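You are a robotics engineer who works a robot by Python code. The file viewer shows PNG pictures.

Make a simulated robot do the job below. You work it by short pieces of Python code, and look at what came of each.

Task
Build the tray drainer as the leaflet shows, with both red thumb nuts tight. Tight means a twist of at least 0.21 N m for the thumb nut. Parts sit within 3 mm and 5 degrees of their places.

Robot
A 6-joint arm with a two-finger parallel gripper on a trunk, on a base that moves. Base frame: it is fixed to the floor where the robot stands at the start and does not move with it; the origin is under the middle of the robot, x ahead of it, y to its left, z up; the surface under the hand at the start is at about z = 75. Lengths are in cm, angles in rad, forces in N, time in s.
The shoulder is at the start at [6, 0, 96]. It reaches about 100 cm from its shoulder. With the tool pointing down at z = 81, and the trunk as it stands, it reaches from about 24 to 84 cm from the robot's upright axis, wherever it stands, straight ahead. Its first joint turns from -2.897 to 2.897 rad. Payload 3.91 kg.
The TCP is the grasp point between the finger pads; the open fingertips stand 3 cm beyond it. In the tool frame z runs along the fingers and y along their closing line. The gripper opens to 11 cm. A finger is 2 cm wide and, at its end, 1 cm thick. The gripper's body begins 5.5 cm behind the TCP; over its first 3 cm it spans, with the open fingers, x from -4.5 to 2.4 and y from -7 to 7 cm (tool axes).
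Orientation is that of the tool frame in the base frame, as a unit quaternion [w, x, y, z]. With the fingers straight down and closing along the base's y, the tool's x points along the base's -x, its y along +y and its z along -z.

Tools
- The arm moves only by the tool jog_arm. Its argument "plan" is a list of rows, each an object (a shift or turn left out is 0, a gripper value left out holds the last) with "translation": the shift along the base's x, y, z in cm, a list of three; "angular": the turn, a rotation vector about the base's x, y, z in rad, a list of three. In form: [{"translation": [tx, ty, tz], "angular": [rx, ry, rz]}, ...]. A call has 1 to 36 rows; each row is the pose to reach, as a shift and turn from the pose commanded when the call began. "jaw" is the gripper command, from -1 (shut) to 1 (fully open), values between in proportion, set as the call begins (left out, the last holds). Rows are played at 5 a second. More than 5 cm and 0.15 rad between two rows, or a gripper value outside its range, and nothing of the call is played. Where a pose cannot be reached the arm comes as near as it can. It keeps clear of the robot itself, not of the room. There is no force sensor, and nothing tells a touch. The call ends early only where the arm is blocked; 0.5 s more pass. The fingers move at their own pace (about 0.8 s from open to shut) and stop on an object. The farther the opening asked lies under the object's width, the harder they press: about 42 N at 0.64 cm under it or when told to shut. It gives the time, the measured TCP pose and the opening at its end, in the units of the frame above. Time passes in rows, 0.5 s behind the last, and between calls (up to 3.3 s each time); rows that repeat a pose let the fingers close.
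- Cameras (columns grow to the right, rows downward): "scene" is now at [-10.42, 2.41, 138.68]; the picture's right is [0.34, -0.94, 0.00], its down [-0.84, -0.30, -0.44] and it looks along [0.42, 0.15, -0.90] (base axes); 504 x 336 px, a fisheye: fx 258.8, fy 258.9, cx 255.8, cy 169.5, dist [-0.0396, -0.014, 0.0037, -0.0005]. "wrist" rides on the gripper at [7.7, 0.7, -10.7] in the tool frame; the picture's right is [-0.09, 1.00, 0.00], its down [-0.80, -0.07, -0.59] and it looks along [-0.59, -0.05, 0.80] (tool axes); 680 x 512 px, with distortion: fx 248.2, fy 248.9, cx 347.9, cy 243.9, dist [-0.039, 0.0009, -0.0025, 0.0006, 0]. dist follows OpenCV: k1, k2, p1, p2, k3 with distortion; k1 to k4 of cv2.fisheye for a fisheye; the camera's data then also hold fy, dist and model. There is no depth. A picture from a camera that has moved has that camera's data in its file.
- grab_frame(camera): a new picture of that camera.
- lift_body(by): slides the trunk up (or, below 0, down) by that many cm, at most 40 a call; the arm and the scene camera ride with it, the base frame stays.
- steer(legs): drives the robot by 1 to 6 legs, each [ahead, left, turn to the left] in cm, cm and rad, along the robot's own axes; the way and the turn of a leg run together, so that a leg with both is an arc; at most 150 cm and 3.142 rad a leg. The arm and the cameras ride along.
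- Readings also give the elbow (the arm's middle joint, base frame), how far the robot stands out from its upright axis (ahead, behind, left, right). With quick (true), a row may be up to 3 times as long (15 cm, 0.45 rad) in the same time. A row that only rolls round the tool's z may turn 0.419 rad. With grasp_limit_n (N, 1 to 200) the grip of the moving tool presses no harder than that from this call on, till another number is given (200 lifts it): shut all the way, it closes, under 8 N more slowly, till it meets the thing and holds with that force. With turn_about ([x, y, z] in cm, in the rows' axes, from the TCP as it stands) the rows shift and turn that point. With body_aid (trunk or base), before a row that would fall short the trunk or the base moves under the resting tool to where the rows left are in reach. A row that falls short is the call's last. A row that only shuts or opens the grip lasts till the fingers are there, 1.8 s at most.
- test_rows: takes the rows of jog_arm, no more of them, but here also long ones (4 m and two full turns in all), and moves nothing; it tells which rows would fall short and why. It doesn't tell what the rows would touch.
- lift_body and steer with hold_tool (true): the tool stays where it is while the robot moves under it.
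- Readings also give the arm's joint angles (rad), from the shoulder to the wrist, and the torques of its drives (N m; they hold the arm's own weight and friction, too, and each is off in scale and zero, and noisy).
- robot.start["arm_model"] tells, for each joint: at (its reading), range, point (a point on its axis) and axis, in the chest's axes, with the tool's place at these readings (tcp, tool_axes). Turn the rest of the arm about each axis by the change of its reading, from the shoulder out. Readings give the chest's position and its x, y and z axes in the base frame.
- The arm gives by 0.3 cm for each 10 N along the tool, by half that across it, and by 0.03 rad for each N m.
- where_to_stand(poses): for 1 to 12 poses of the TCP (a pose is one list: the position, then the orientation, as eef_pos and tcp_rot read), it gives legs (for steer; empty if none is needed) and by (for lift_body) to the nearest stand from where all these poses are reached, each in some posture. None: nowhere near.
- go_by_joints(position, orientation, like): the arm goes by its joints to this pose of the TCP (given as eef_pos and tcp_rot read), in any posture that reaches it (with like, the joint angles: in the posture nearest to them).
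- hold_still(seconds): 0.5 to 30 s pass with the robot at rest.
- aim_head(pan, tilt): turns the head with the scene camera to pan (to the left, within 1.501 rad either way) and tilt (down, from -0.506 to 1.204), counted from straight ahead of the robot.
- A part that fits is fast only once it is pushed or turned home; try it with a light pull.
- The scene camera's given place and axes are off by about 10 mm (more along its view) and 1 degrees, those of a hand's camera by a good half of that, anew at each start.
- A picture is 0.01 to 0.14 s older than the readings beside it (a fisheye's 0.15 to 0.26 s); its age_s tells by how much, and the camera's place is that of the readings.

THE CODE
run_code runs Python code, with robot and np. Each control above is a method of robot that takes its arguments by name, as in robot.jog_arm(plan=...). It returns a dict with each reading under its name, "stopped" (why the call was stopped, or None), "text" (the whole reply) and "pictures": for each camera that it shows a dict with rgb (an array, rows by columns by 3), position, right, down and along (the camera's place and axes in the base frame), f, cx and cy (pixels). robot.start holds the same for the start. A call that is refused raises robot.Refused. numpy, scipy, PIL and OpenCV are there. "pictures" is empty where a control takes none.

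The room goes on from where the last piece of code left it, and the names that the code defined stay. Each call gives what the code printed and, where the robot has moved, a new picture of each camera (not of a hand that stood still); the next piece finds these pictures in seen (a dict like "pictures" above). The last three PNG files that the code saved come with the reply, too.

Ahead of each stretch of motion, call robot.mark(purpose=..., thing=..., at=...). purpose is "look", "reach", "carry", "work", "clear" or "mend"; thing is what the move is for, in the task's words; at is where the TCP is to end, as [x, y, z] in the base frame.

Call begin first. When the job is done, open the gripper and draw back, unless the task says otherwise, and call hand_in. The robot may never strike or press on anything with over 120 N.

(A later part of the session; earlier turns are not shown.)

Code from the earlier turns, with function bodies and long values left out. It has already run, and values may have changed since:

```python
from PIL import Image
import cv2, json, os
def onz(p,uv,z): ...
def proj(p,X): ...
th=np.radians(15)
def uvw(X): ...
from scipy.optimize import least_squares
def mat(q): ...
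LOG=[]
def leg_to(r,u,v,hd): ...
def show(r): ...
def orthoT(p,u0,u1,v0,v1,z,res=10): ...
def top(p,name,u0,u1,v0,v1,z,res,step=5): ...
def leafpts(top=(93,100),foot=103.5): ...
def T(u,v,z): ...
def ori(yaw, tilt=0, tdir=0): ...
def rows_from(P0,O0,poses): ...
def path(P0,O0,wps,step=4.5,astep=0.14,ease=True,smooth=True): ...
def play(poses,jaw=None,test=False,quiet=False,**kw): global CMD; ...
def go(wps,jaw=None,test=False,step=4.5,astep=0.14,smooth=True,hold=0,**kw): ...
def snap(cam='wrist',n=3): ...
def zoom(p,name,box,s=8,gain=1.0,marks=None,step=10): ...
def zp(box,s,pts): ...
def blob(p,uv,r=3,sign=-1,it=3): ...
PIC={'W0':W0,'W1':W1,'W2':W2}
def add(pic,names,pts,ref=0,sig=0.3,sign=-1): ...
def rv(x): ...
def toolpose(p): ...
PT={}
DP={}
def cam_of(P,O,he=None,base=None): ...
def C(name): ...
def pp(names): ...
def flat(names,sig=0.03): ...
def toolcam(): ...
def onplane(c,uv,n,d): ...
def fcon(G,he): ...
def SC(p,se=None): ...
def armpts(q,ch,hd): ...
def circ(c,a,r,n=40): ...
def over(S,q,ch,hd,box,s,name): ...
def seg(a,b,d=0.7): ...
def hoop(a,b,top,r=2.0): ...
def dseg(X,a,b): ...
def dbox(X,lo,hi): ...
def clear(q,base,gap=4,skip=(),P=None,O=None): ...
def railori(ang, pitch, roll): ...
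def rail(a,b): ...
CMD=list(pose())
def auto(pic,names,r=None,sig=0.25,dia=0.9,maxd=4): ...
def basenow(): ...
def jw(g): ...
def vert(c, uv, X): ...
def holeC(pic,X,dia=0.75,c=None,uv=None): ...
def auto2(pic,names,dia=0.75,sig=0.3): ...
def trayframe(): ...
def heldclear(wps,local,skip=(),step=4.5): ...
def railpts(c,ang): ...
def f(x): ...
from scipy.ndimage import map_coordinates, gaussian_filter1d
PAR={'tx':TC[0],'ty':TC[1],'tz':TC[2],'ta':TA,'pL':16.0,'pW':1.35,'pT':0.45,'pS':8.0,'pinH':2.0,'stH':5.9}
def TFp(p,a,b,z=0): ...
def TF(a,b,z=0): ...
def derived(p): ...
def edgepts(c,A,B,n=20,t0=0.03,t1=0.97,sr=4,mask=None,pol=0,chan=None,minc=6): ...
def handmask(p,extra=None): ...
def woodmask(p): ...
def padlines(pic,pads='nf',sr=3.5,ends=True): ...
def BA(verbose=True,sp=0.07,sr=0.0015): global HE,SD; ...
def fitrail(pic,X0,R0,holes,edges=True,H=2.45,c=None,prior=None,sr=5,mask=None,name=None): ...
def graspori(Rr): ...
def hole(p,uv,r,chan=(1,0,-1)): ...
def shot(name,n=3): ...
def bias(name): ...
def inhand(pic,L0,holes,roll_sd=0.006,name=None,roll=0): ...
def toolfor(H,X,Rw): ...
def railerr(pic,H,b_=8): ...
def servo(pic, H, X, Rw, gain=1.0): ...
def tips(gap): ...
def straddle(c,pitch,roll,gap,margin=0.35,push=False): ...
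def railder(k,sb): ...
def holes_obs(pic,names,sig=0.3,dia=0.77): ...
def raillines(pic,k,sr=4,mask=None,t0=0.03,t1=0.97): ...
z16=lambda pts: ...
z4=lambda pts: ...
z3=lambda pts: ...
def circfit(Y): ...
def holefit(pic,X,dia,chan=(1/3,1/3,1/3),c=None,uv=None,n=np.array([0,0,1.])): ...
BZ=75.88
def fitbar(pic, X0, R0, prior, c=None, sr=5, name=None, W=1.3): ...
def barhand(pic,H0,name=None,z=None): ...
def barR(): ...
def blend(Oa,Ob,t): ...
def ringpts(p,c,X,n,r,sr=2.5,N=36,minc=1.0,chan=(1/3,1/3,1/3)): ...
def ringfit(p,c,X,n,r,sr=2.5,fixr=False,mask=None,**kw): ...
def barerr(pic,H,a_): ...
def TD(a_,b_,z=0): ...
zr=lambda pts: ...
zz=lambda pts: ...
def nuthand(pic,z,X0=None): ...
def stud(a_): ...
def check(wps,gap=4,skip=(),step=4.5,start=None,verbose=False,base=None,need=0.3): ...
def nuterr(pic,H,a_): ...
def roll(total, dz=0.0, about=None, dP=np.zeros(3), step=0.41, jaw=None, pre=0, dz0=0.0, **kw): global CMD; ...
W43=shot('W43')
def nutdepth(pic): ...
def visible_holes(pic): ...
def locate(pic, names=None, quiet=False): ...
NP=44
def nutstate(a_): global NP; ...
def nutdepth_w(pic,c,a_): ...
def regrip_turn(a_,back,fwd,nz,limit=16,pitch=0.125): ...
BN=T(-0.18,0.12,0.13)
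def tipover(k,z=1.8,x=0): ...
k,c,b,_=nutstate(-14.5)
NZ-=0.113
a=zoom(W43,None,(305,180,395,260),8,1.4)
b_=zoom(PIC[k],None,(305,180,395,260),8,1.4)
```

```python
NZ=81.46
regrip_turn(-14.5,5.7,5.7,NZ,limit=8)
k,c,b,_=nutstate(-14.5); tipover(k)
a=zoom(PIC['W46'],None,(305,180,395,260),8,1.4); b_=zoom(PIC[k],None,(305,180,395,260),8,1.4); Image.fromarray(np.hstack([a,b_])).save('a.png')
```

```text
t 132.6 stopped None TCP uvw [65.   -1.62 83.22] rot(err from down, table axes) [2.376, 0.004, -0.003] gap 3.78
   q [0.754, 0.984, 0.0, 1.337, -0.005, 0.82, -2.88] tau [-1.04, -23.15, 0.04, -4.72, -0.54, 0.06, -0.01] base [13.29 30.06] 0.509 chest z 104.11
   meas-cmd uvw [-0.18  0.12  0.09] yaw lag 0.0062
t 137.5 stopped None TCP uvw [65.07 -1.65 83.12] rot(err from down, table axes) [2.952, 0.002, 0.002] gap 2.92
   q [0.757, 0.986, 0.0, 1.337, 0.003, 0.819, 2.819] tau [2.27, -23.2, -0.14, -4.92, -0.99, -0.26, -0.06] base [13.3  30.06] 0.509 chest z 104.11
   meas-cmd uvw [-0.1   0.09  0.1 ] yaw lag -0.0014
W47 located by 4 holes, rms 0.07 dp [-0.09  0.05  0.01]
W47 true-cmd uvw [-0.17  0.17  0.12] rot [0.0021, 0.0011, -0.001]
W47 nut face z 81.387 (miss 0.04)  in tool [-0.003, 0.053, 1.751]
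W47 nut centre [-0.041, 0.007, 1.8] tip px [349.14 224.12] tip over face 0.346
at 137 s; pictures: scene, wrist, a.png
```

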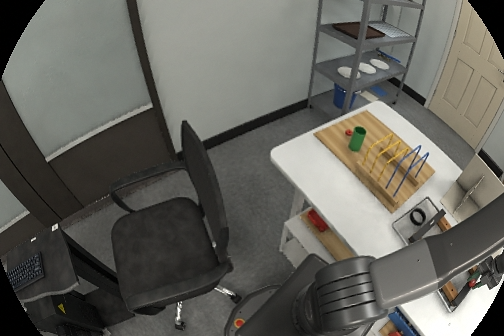

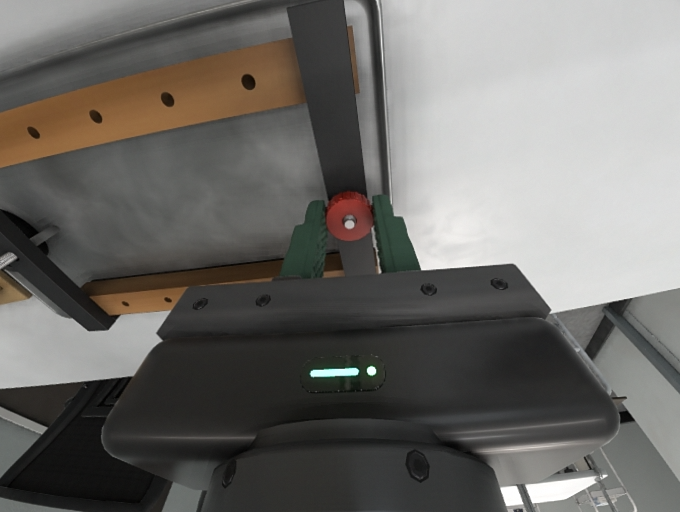

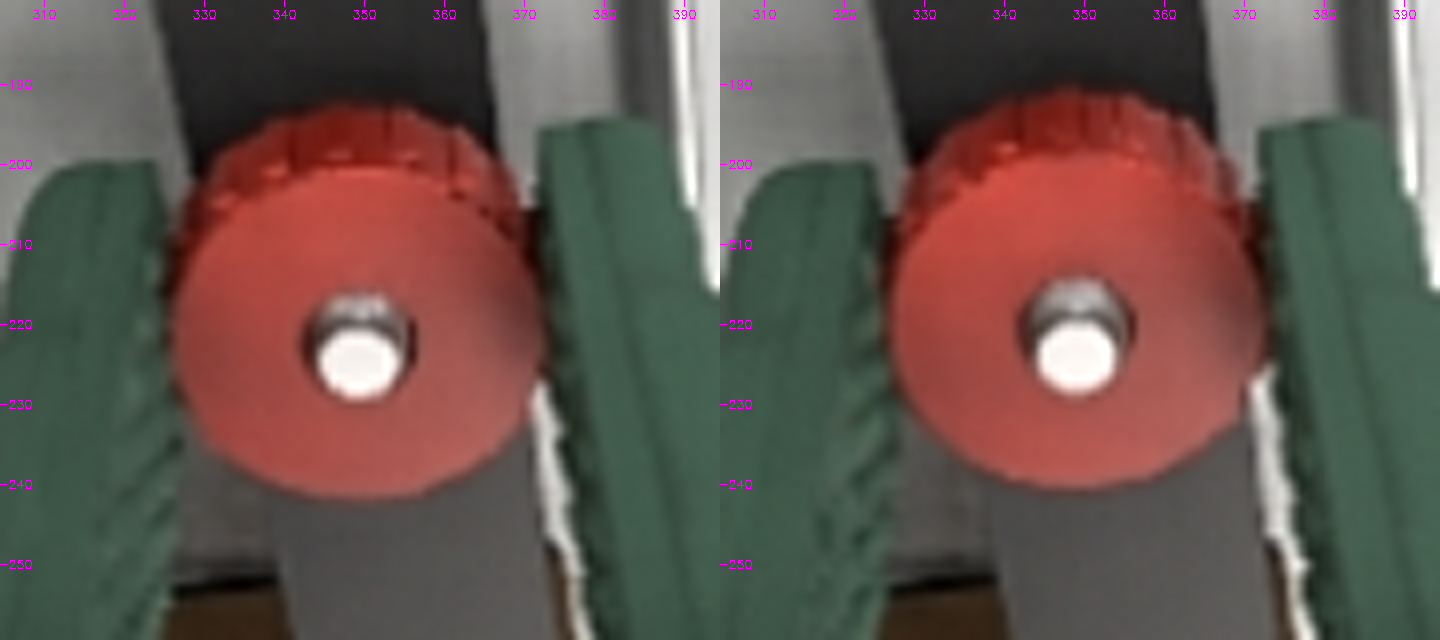

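```python
NZ=81.35
regrip_turn(-14.5,5.7,3.3,NZ,limit=8)
k,c,b,_=nutstate(-14.5); tipover(k)
a=zoom(PIC['W47'],None,(305,180,395,260),8,1.4); b_=zoom(PIC[k],None,(305,180,395,260),8,1.4); Image.fromarray(np.hstack([a,b_])).save('a.png')
```

```text
t 141.4 stopped None TCP uvw [65.11 -1.71 83.15] rot(err from down, table axes) [2.372, 0.002, -0.003] gap 3.72
   q [0.756, 0.986, 0.0, 1.337, -0.003, 0.817, -2.88] tau [-0.36, -23.54, -0.08, -4.35, -0.34, -0.1, -0.14] base [13.29 30.06] 0.509 chest z 104.11
   meas-cmd uvw [-0.07  0.03  0.13] yaw lag 0.0024
t 145.8 stopped None TCP uvw [65.1  -1.63 83.  ] rot(err from down, table axes) [-0.93, 0.003, 0.002] gap 2.89
   q [0.757, 0.988, 0.0, 1.333, 0.002, 0.82, 0.419] tau [-0.02, -22.1, -0.6, -4.44, -0.57, -0.18, -0.02] base [13.3  30.06] 0.509 chest z 104.11
   meas-cmd uvw [-0.08  0.1   0.05] yaw lag 0.0000
W48 located by 4 holes, rms 0.04 dp [0.   0.02 0.  ]
W48 true-cmd uvw [-0.14  0.1   0.14] rot [0.0018, 0.0019, -0.0005]
W48 nut face z 81.217 (miss 0.06)  in tool [0.039, -0.019, 1.88]
W48 nut centre [0.07, 0.041, 1.8] tip px [348.73 222.6 ] tip over face 0.347
at 146 s; pictures: scene, wrist, a.png
```

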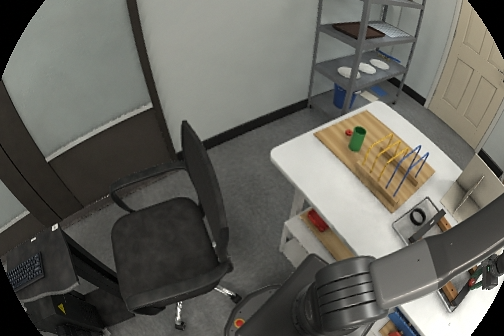

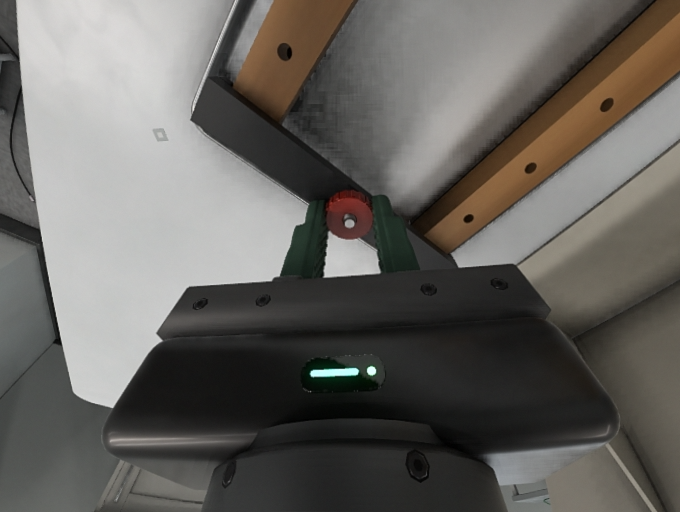

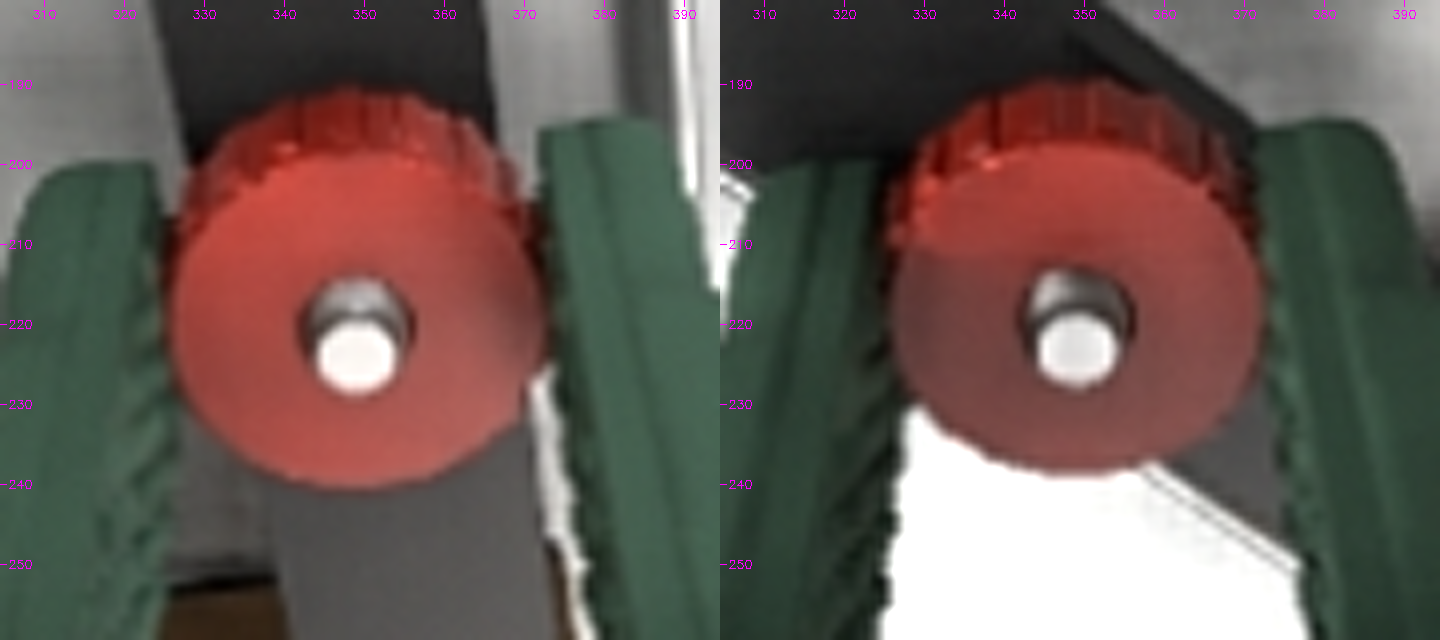

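```python
roll(-1.1,dz=-0.02)
k0=k; k,c,b,_=nutstate(-14.5); tipover(k)
a=zoom(PIC[k0],None,(318,182,382,245),11,1.6); b_=zoom(PIC[k],None,(318,182,382,245),11,1.6); Image.fromarray(np.hstack([a,b_])).save('a.png')
```

```text
t 147.0 stopped None TCP uvw [65.06 -1.7  82.99] rot(err from down, table axes) [-2.028, 0.0, -0.0] gap 2.93
   q [0.756, 0.988, 0.0, 1.337, -0.002, 0.819, 1.522] tau [-0.31, -23.38, 0.16, -4.69, -0.51, -0.33, -0.12] base [13.29 30.06] 0.509 chest z 104.11
   meas-cmd uvw [-0.12  0.04  0.06] yaw lag 0.0020
W49 located by 4 holes, rms 0.10 dp [-0.09  0.04 -0.  ]
W49 true-cmd uvw [-0.19  0.17  0.12] rot [0.0012, 0.0023, 0.0009]
W49 nut face z 81.188 (miss 0.02)  in tool [-0.043, 0.034, 1.862]
W49 nut centre [-0.016, 0.015, 1.8] tip px [349.28 223.39] tip over face 0.304
at 147 s; pictures: scene, wrist, a.png
```

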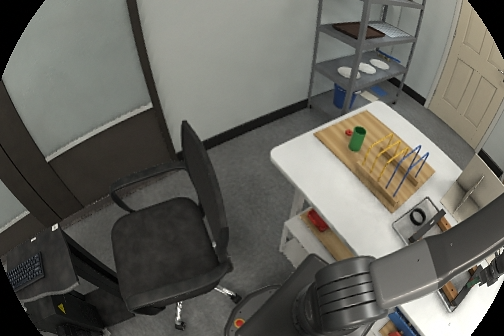

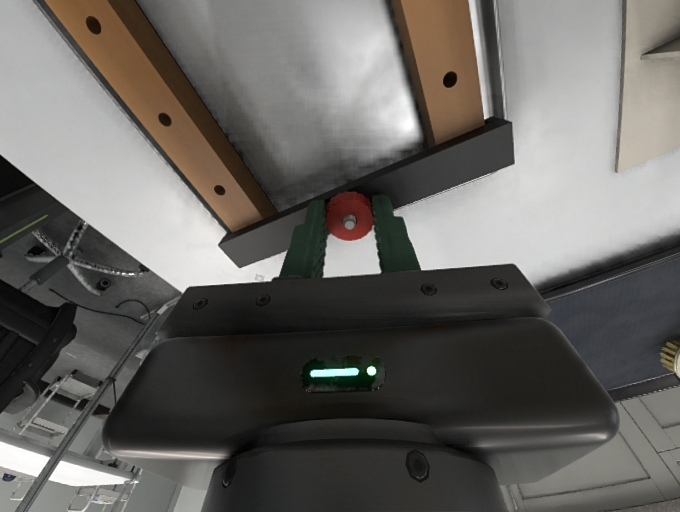

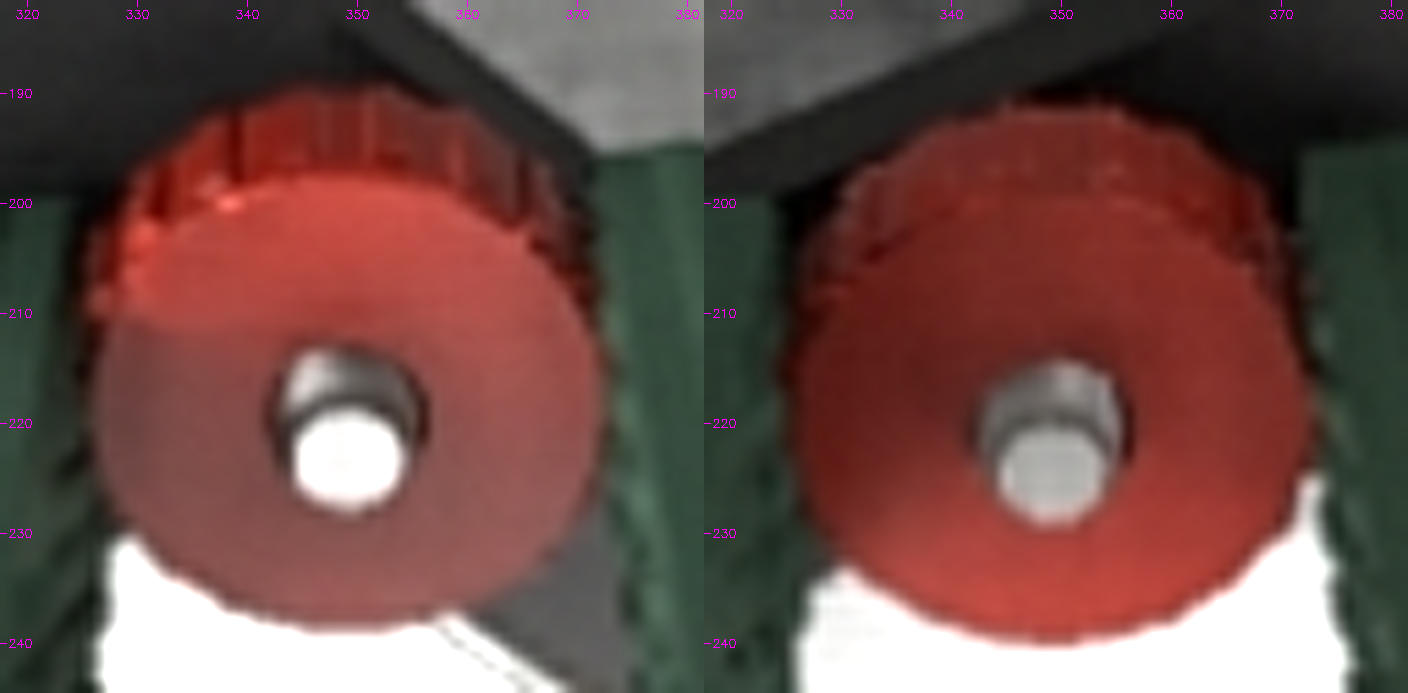

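```python
roll(-0.4,dz=-0.005,jaw=-1,pre=2,step=0.2,grasp_limit_n=18)
k0=k; k,c,b,_=nutstate(-14.5); tipover(k)
a=zoom(PIC[k0],None,(318,182,382,245),11,2.0); b_=zoom(PIC[k],None,(318,182,382,245),11,2.0); Image.fromarray(np.hstack([a,b_])).save('a.png')
```

```text
t 148.2 stopped None TCP uvw [65.04 -1.71 82.99] rot(err from down, table axes) [-2.421, 0.004, -0.001] gap 2.93
   q [0.756, 0.988, 0.0, 1.337, -0.003, 0.819, 1.915] tau [0.12, -23.42, -0.07, -5.44, -0.28, -0.17, 0.08] base [13.29 30.06] 0.509 chest z 104.11
   meas-cmd uvw [-0.13  0.02  0.06] yaw lag 0.0093
W50 located by 4 holes, rms 0.05 dp [-0.03  0.06 -0.  ]
W50 true-cmd uvw [-0.19  0.16  0.12] rot [0.0002, 0.0042, 0.0095]
W50 nut face z 81.211 (miss 0.05)  in tool [-0.013, 0.044, 1.837]
W50 nut centre [0.003, 0.003, 1.8] tip px [349.02 224.35] tip over face 0.443
at 148 s; pictures: scene, wrist, a.png
```

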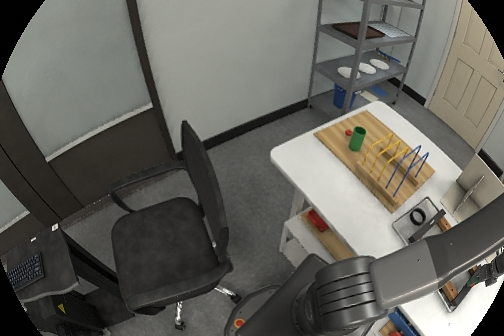

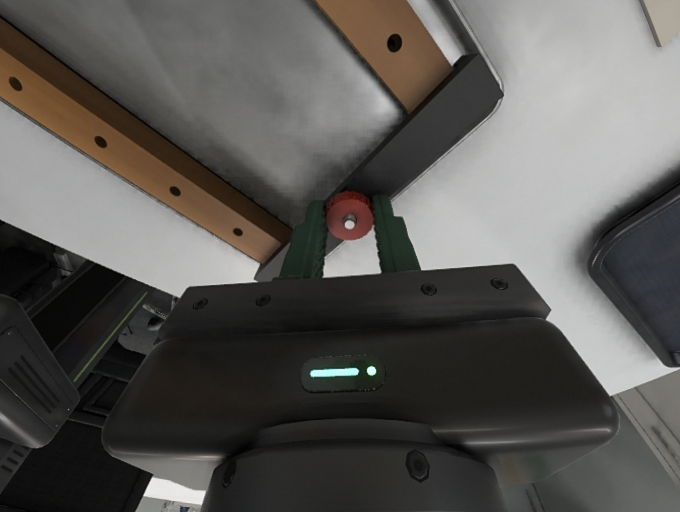

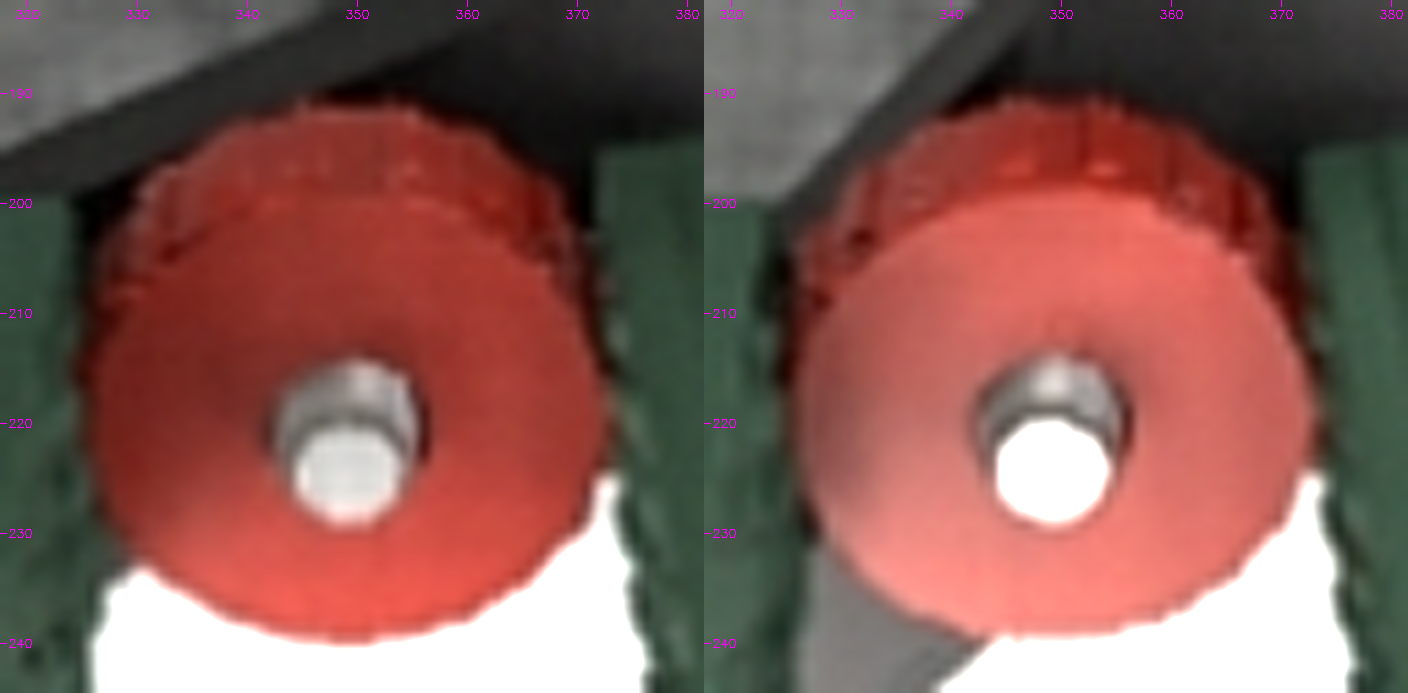

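```python
roll(-0.5,dz=-0.005,step=0.17)
k0=k; k,c,b,_=nutstate(-14.5); tipover(k)
a=zoom(PIC[k0],None,(318,182,382,245),11,2.0); b_=zoom(PIC[k],None,(318,182,382,245),11,2.0); Image.fromarray(np.hstack([a,b_])).save('a.png')
t7=np.array([r['joint torques'][6] for r in LOG[:-2]]); print('baseline tau7',t7.mean().round(3),t7.std().round(3))
```

```text
t 149.1 stopped None TCP uvw [65.06 -1.7  82.99] rot(err from down, table axes) [-2.923, 0.002, 0.0] gap 2.93
   q [0.756, 0.988, 0.0, 1.337, -0.003, 0.817, 2.417] tau [-0.28, -22.96, -0.11, -5.33, -0.46, -0.18, 0.0] base [13.29 30.06] 0.509 chest z 104.11
   meas-cmd uvw [-0.12  0.04  0.07] yaw lag 0.0073
W51 located by 6 holes, rms 0.05 dp [-0.09  0.07 -0.02]
W51 true-cmd uvw [-0.17  0.18  0.13] rot [-0.0006, 0.0019, 0.008]
W51 nut face z 81.280 (miss 0.04)  in tool [-0.017, 0.061, 1.774]
W51 nut centre [-0.044, 0.021, 1.8] tip px [349.18 224.69] tip over face 0.408
baseline tau7 -0.07 0.042
at 149 s; pictures: scene, wrist, a.png
```

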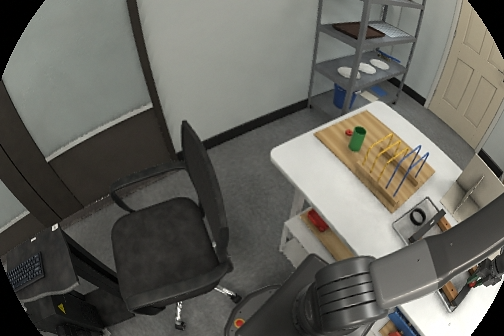

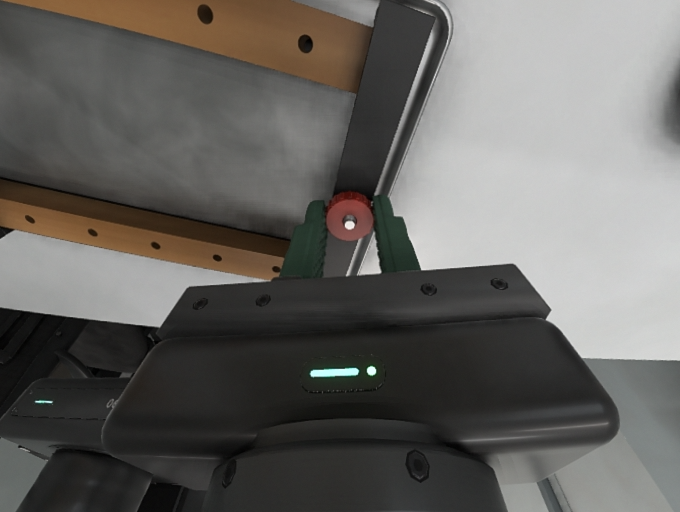

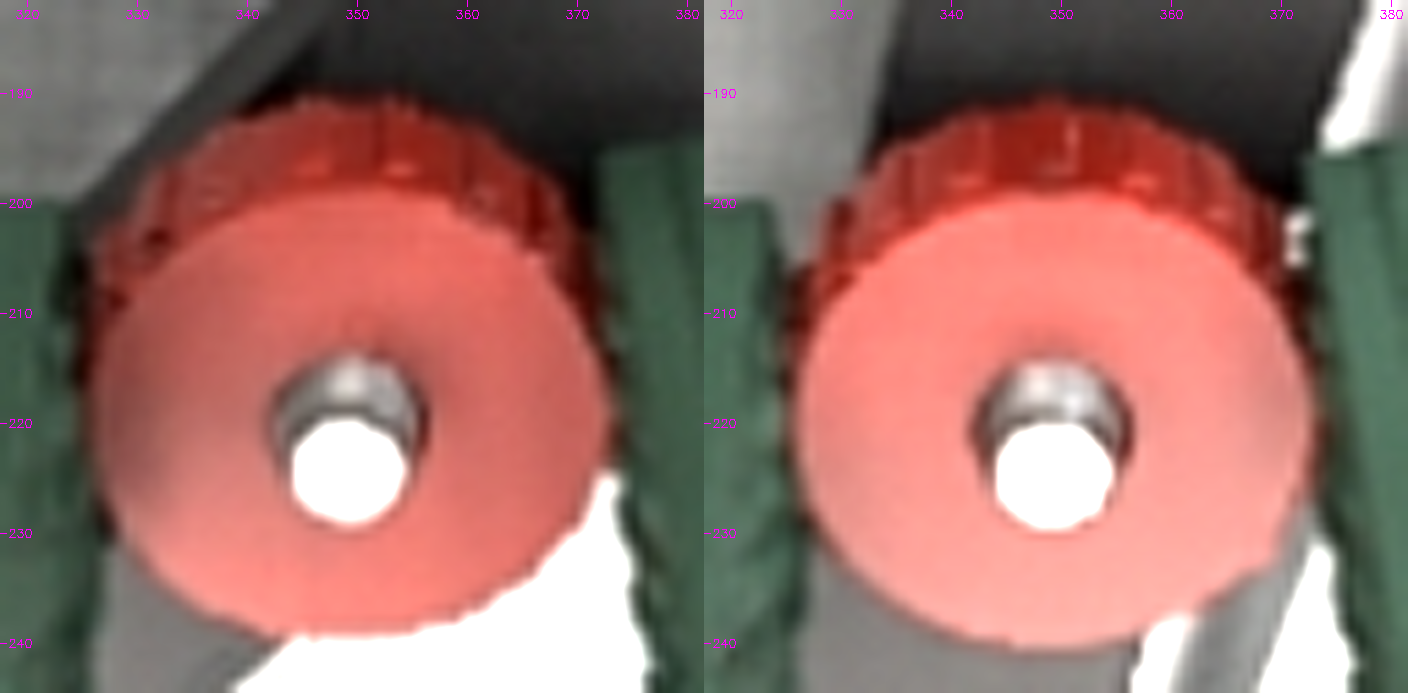

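```python
roll(-0.24,jaw=-1,pre=2,step=0.12,grasp_limit_n=32)
k0=k; k,c,b,_=nutstate(-14.5); tipover(k)
a=zoom(PIC[k0],None,(318,182,382,245),11,1.7); b_=zoom(PIC[k],None,(318,182,382,245),11,1.7); Image.fromarray(np.hstack([a,b_])).save('a.png')
```

```text
t 150.2 stopped None TCP uvw [65.09 -1.69 82.97] rot(err from down, table axes) [3.122, 0.002, 0.0] gap 2.87
   q [0.756, 0.988, 0.0, 1.337, -0.002, 0.817, 2.655] tau [-0.19, -21.29, 0.01, -4.38, -0.27, -0.07, 0.15] base [13.3  30.06] 0.509 chest z 104.11
   meas-cmd uvw [-0.09  0.04  0.05] yaw lag 0.0091
W52 located by 4 holes, rms 0.05 dp [-0.06  0.12  0.01]
W52 true-cmd uvw [-0.14  0.19  0.11] rot [-0.0001, 0.0004, 0.0102]
W52 nut face z 81.296 (miss 0.05)  in tool [-0.04, 0.066, 1.74]
W52 nut centre [-0.087, 0.011, 1.8] tip px [349.37 225.25] tip over face 0.404
at 150 s; pictures: scene, wrist, a.png
```

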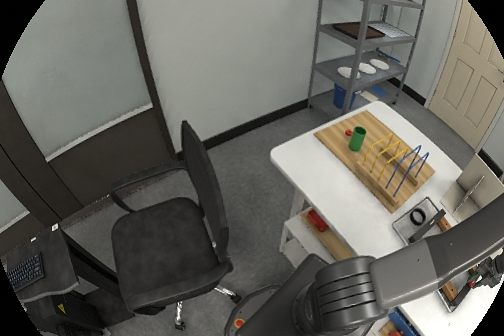

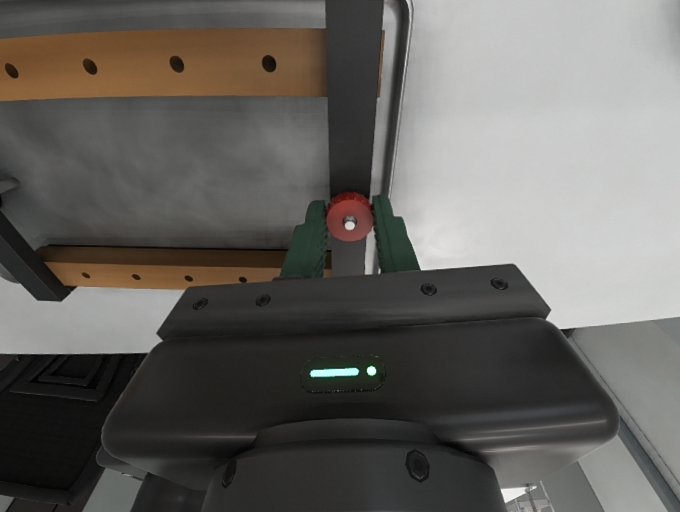

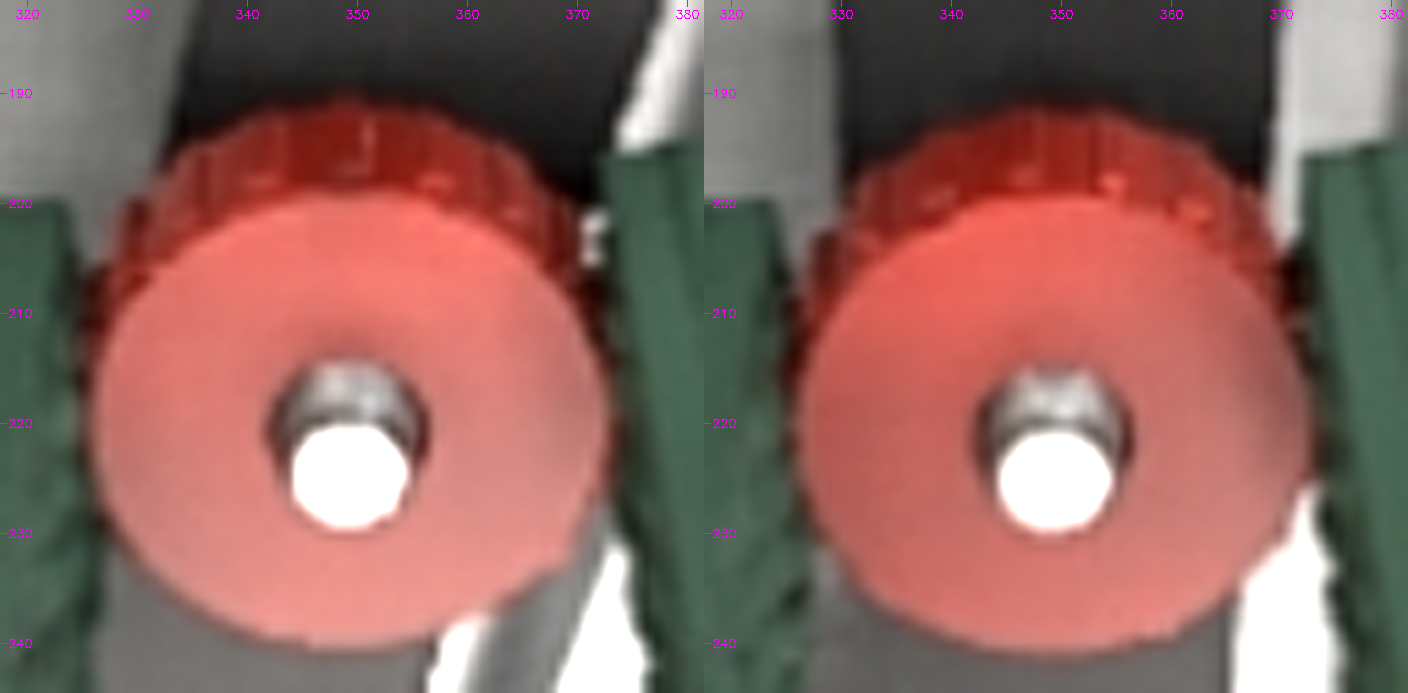

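```python
import inspect
robot.mark(purpose='work',thing='right red thumb nut',at=[float(x) for x in CMD[0]])
r=roll(-0.27,step=0.09,jaw=-1,pre=2,grasp_limit_n=200)
print(r['joint torques'],r['finger_gap'])
k,c,b,X=nutstate(-14.5)
a=zoom(PIC['W52'],None,(290,200,410,320),5); b_=zoom(PIC[k],None,(290,200,410,320),5)
Image.fromarray(np.hstack([a,b_])).save('z.png')
```

```text
t 151.6 stopped None TCP uvw [65.12 -1.67 83.08] rot(err from down, table axes) [2.86, 0.002, -0.001] gap 2.81
   q [0.756, 0.988, 0.0, 1.335, 0.0, 0.817, 2.916] tau [-0.12, -22.96, -0.26, -5.22, -0.33, 0.07, 0.26] base [13.29 30.06] 0.509 chest z 104.11
   meas-cmd uvw [-0.06  0.07  0.16] yaw lag 0.0166
[-0.12, -22.96, -0.26, -5.22, -0.33, 0.07, 0.26] 2.81
W53 located by 4 holes, rms 0.03 dp [-0.06  0.06 -0.01]
W53 true-cmd uvw [-0.1   0.17  0.14] rot [-0.0006, 0.002, 0.0188]
W53 nut face z 81.365 (miss 0.03)  in tool [-0.063, 0.067, 1.7]
at 152 s; pictures: scene, wrist, z.png
```

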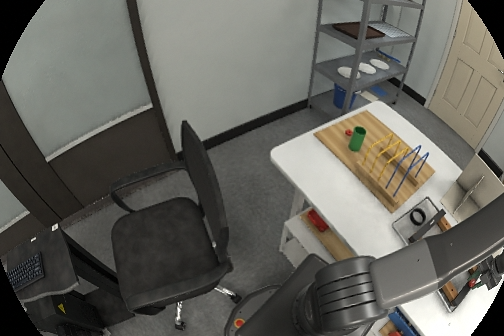

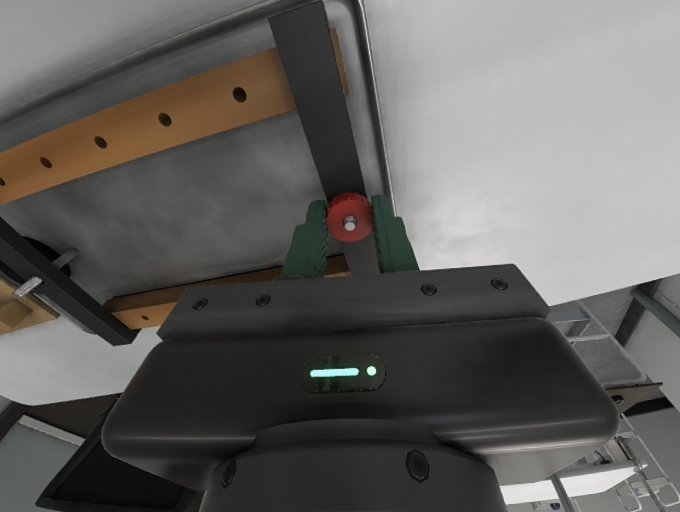

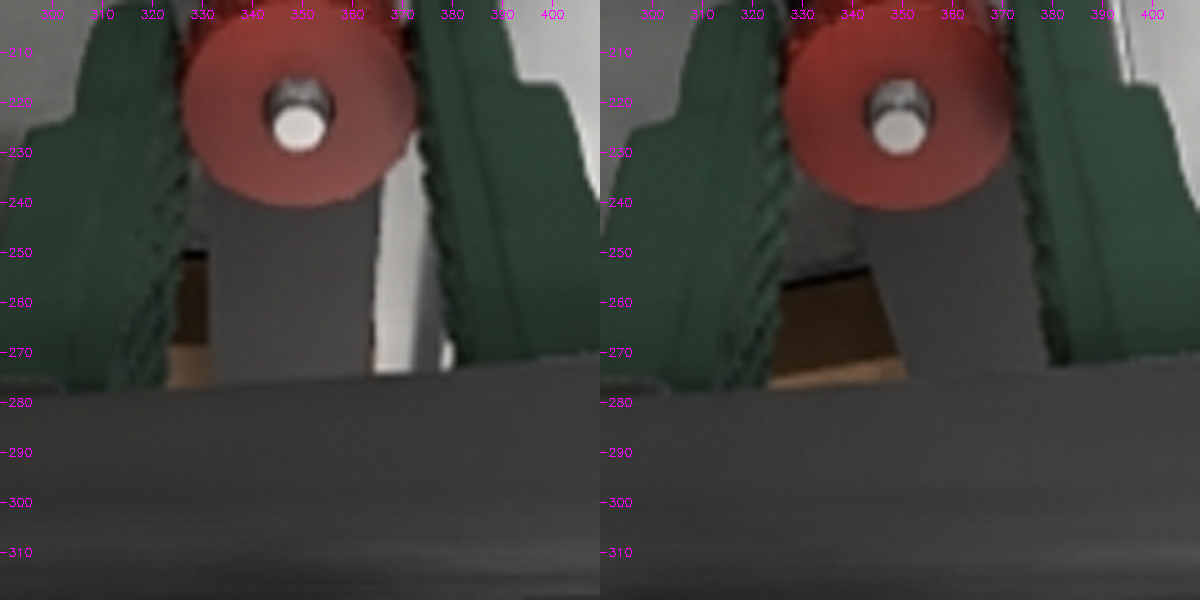

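```python
def toab(X):
    X=np.array(X,float).reshape(-1,3); o=TF(0,0,0); ea=TD(1,0); eb=TD(0,1); return np.c_[(X-o)@ea,(X-o)@eb,X[:,2]]
c=C('W53')
print(toab(onz(c,[(267,17),(321,1)],79.67)).round(2))
for k in ['W45','W52','W53']:
    c=C(k)
    for da in (-1,1):
        for rng in ((3,9.5),(-9.5,-3)):
            A=TF(-14.5+da*1.0,rng[0]); B=TF(-14.5+da*1.0,rng[1]); A[2]=B[2]=79.67
            e=edgepts(c,A,B,n=12,sr=6)
            if len(e)>3: print(k,da,toab(onz(c,e,79.67))[:,:2].round(2).tolist())
print(PAR)
zoom(PIC['W53'],'z.png',(220,0,420,200),5,gain=1.3);
```

```text
[[-13.14  10.45  79.67]
 [-15.68  10.36  79.67]]
W45 -1 [[-15.74, 3.19], [-15.75, 3.74], [-15.75, 4.3], [-15.75, 4.85], [-15.75, 5.41], [-15.74, 5.96], [-15.75, 6.52], [-15.76, 7.07], [-15.74, 7.63], [-15.75, 8.18], [-15.75, 8.74], [-15.75, 9.29]]
W45 -1 [[-15.94, -6.52], [-15.91, -5.97], [-15.9, -5.41], [-15.9, -4.86], [-15.88, -4.3], [-15.84, -3.75]]
W45 1 [[-13.16, -5.45], [-13.16, -4.9], [-13.16, -4.34], [-13.16, -3.78]]
W52 -1 [[-15.74, 3.18], [-15.74, 3.74], [-15.74, 4.3], [-15.72, 4.85], [-15.73, 5.41], [-15.73, 5.96], [-15.74, 6.52], [-15.74, 7.63], [-15.74, 8.19], [-15.74, 8.74], [-15.73, 9.3]]
W52 -1 [[-15.83, -6.0], [-15.83, -5.44], [-15.79, -4.88], [-15.76, -4.32], [-15.74, -3.77], [-15.76, -3.21]]
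W52 1 [[-13.16, -5.43], [-13.16, -4.87], [-13.16, -4.32], [-13.17, -3.76]]
W53 -1 [[-15.77, 3.19], [-15.77, 3.75], [-15.76, 4.3], [-15.76, 4.85], [-15.77, 5.41], [-15.76, 5.96], [-15.76, 6.52], [-15.74, 7.07], [-15.76, 7.63], [-15.75, 8.18], [-15.76, 8.73], [-15.77, 9.29]]
W53 -1 [[-15.49, -5.97], [-15.49, -5.42], [-15.55, -4.86], [-15.55, -4.3], [-15.63, -3.75], [-15.64, -3.19]]
{'tx': np.float64(61.3781056316022), 'ty': np.float64(29.64502821109048), 'tz': np.float64(76.06383231340517), 'ta': np.float64(1.6967216361027095), 'pL': np.float64(15.988342635486681), 'pW': np.float64(1.2961286920134731), 'pT': np.float64(0.5776679102860596), 'pS': np.float64(8.000977053548059), 'pinH': np.float64(1.9141041389350004), 'stH': np.float64(5.6503363601454515), 'r1a': np.float64(-0.011681994850557655), 'r1b': np.float64(-0.04752497525812359), 'r1t': np.float64(-0.0004529977543584841), 'r1z': np.float64(2.444343649530397), 'r2a': np.float64(-0.0023017977446037783), 'r2b': np.float64(0.05857236596782384), 'r2t': np.float64(-0.00039623003141267603), 'r2z': np.float64(2.4332165274108806)}
at 152 s; pictures: z.png
```

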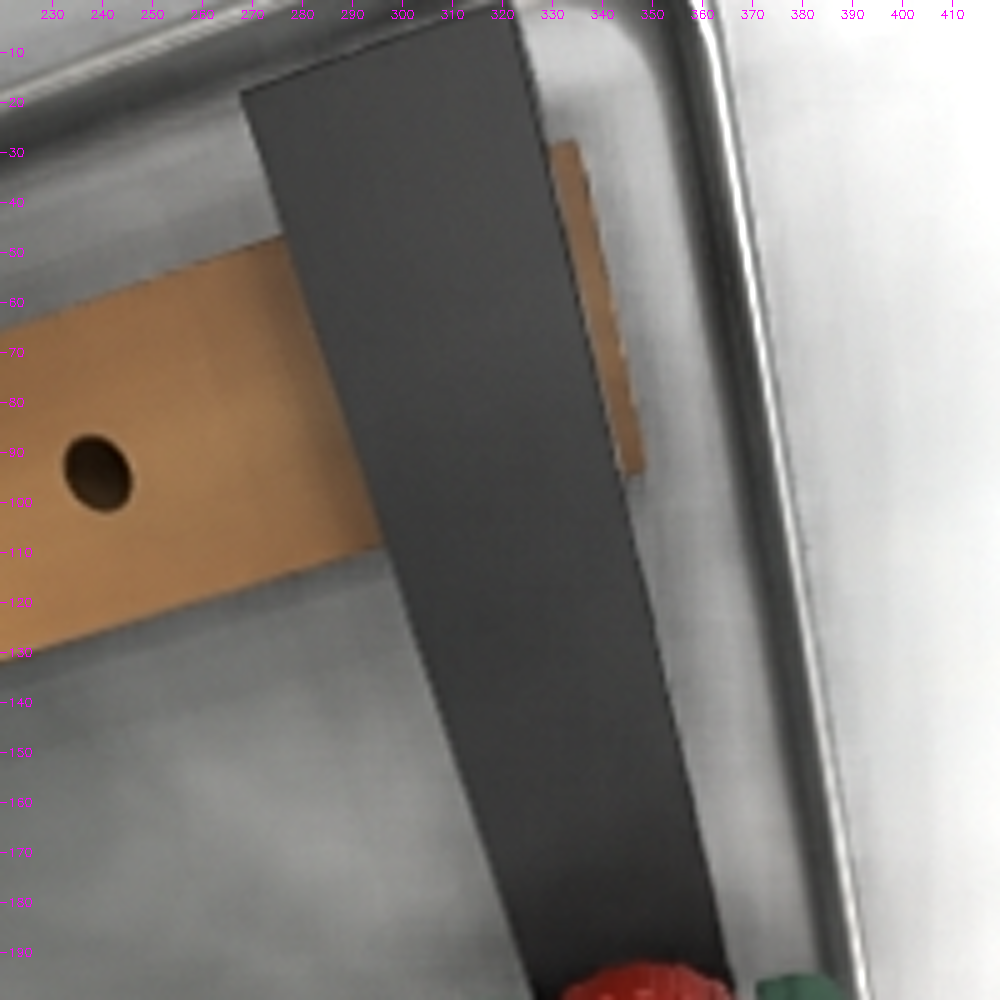

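```python
for i,r in enumerate(LOG):
    if i>len(LOG)-45: print(i,r['time_s'],uvw(r['eef_pos'])[0].round(1),r['robot x, y, heading'],r['head pan, tilt'],r['chest position'],list(r['pictures']))
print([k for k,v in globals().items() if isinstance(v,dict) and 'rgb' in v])
S9=snap('scene',5)
zoom(S9,'z.png',(300,95,460,225),7,gain=1.0);
```

```text
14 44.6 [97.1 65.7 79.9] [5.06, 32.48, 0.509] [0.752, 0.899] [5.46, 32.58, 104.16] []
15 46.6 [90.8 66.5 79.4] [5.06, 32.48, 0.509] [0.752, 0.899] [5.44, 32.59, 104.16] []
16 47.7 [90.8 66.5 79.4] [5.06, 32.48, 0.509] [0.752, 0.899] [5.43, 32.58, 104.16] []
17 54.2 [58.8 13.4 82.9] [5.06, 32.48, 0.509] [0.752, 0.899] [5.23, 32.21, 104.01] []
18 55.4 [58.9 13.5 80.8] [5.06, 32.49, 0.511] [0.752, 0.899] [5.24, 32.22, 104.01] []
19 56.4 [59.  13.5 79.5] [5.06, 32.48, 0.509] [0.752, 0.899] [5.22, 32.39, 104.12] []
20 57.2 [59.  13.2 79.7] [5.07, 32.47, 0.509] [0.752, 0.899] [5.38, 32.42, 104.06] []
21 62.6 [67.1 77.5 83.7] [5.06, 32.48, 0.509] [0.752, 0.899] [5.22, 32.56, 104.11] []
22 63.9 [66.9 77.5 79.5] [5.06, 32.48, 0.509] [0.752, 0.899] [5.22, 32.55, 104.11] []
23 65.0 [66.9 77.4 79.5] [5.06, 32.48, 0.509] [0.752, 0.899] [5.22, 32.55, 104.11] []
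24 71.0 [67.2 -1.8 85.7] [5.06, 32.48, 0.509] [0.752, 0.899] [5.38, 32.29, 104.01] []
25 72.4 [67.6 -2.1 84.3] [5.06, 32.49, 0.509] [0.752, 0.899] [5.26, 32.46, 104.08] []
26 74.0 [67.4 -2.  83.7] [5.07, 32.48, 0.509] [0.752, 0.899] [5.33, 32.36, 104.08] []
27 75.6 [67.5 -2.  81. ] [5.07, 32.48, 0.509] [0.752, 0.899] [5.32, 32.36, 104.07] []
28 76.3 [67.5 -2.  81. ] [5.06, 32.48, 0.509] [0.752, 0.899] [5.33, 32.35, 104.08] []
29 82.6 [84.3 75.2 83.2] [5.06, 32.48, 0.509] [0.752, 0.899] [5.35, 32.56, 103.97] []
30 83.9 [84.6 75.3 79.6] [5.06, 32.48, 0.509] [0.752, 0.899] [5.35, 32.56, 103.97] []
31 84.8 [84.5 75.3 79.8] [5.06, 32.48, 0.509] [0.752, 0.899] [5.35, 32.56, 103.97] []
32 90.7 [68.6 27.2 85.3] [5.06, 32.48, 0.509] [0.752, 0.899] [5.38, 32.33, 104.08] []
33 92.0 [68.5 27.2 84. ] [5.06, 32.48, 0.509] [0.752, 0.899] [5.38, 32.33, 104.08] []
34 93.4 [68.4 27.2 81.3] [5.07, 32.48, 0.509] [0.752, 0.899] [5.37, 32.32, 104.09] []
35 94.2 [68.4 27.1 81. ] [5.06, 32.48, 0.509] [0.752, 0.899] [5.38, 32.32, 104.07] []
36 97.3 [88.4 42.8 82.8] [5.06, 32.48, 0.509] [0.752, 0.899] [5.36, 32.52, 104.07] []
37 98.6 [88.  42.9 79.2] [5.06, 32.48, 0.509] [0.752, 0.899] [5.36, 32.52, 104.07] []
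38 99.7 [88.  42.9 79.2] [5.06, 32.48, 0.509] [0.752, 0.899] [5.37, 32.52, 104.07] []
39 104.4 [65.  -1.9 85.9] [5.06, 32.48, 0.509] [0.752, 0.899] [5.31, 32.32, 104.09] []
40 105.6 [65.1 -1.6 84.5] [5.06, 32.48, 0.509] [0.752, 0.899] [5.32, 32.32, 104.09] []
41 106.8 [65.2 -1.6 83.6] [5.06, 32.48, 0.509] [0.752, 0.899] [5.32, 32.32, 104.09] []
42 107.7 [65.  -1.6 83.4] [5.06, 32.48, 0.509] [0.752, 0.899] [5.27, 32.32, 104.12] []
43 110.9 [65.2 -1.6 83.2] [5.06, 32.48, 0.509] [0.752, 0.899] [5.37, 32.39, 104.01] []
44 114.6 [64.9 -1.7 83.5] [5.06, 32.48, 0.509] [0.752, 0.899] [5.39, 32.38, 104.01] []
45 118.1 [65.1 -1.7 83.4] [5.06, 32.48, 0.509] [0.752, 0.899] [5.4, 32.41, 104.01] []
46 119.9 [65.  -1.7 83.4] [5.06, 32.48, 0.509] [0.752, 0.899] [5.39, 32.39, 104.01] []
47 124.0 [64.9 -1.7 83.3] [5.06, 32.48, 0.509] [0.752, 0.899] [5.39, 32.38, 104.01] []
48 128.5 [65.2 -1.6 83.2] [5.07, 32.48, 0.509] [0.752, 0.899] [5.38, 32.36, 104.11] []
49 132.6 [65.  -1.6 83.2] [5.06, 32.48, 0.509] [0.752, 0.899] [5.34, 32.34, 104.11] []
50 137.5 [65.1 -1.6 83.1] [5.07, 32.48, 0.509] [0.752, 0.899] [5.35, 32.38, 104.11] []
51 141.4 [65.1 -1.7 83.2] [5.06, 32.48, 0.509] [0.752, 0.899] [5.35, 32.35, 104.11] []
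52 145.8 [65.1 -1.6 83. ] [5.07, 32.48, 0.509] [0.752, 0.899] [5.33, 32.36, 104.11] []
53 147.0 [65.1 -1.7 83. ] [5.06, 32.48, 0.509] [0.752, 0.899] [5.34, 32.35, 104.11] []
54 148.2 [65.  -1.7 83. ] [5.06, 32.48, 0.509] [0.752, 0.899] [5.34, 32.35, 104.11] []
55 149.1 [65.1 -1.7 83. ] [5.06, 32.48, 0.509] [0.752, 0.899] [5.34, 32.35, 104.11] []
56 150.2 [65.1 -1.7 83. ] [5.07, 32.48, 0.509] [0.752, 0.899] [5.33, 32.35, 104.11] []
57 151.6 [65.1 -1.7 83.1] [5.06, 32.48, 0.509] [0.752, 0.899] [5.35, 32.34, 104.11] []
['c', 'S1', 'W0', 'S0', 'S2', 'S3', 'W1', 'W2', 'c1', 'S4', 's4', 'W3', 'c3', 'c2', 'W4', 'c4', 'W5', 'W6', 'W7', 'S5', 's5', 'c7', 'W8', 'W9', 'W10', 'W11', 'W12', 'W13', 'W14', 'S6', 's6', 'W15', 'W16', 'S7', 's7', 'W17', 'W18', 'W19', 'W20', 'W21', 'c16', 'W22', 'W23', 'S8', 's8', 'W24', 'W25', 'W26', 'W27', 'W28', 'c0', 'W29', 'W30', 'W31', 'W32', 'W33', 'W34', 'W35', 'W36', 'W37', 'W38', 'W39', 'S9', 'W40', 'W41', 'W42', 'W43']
at 152 s; pictures: z.png
```

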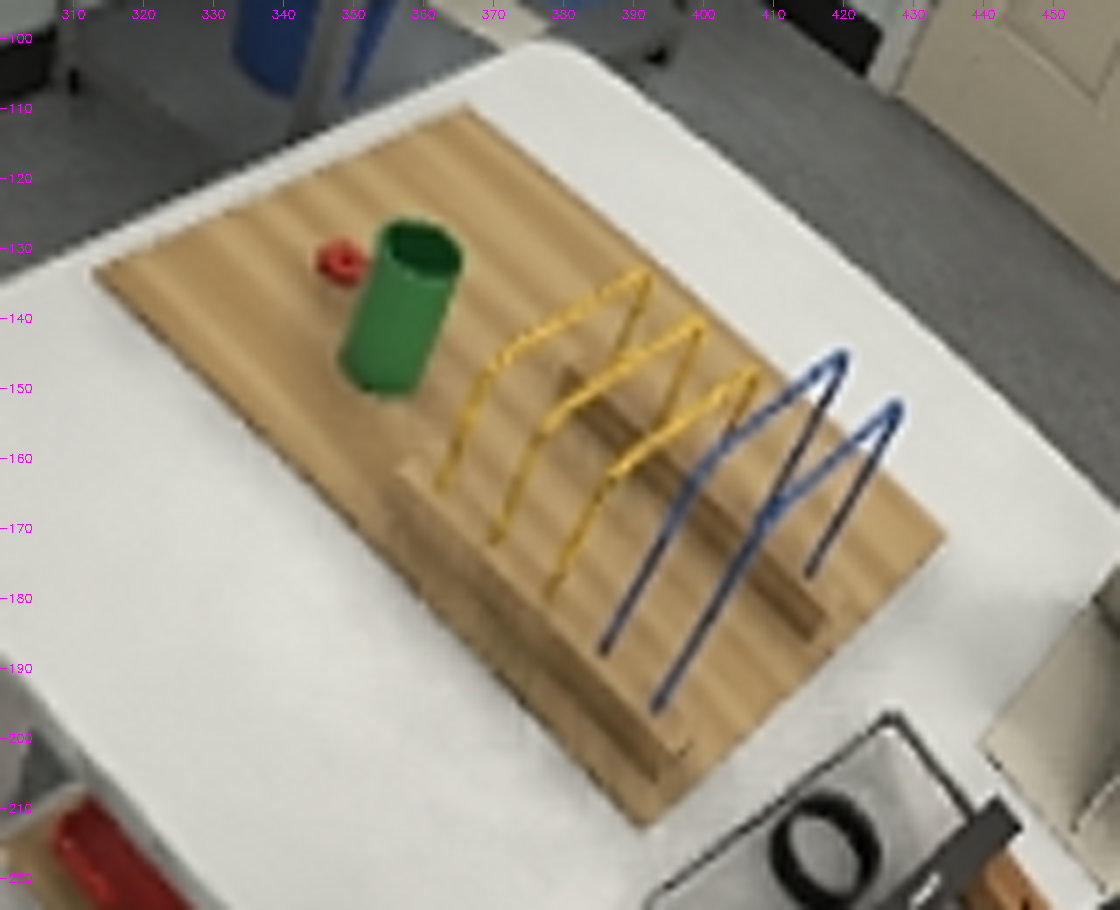

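```python
for k in ['S5','S6','S7','S8','S9']:
    p=globals()[k]; print(k,np.round(p['position'],2),np.round(p['along'],4),p.get('chest'),p.get('base'),uvw(p['P'])[0].round(1))
def ortho(c,z,u0,u1,v0,v1,res=0.1):
    U,V=np.meshgrid(np.arange(u1,u0,-res),np.arange(v1,v0,-res),indexing='ij')
    X=np.stack([U*np.cos(th)-V*np.sin(th),U*np.sin(th)+V*np.cos(th),np.full_like(U,z)],-1).reshape(-1,3)
    uv=np.nan_to_num(proj(c,X),nan=-10).reshape(U.shape+(2,)).astype(np.float32)
    return cv2.remap(c['rgb'],uv[...,0],uv[...,1],cv2.INTER_CUBIC)
ims=[ortho(SC(globals()[k]),BZ,52,102,30,95,0.1) for k in ['S7','S8','S9']]
Image.fromarray(np.hstack(ims)).save('z.png')
```

```text
S5 [ -6.83  32.18 148.43] [ 0.19  0.59 -0.78] [5.39, 32.39, 104.06] [5.06, 32.48, 0.509] [74.8 11.6 86.4]
S6 [ -7.04  32.18 148.44] [ 0.19  0.59 -0.78] [5.25, 32.33, 104.14] [5.06, 32.48, 0.509] [74.8 11.6 79.5]
S7 [ -6.82  32.46 148.43] [ 0.19  0.59 -0.78] [5.44, 32.57, 104.16] [5.06, 32.48, 0.509] [96.1 65.9 83. ]
S8 [ -6.99  32.53 148.42] [ 0.19  0.59 -0.78] [5.22, 32.56, 104.11] [5.06, 32.48, 0.509] [67.1 77.5 83.7]
S9 [ -6.85  32.1  148.43] [ 0.19  0.59 -0.78] [5.35, 32.34, 104.11] [5.06, 32.48, 0.509] [65.1 -1.7 83.1]
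at 152 s; pictures: z.png
```

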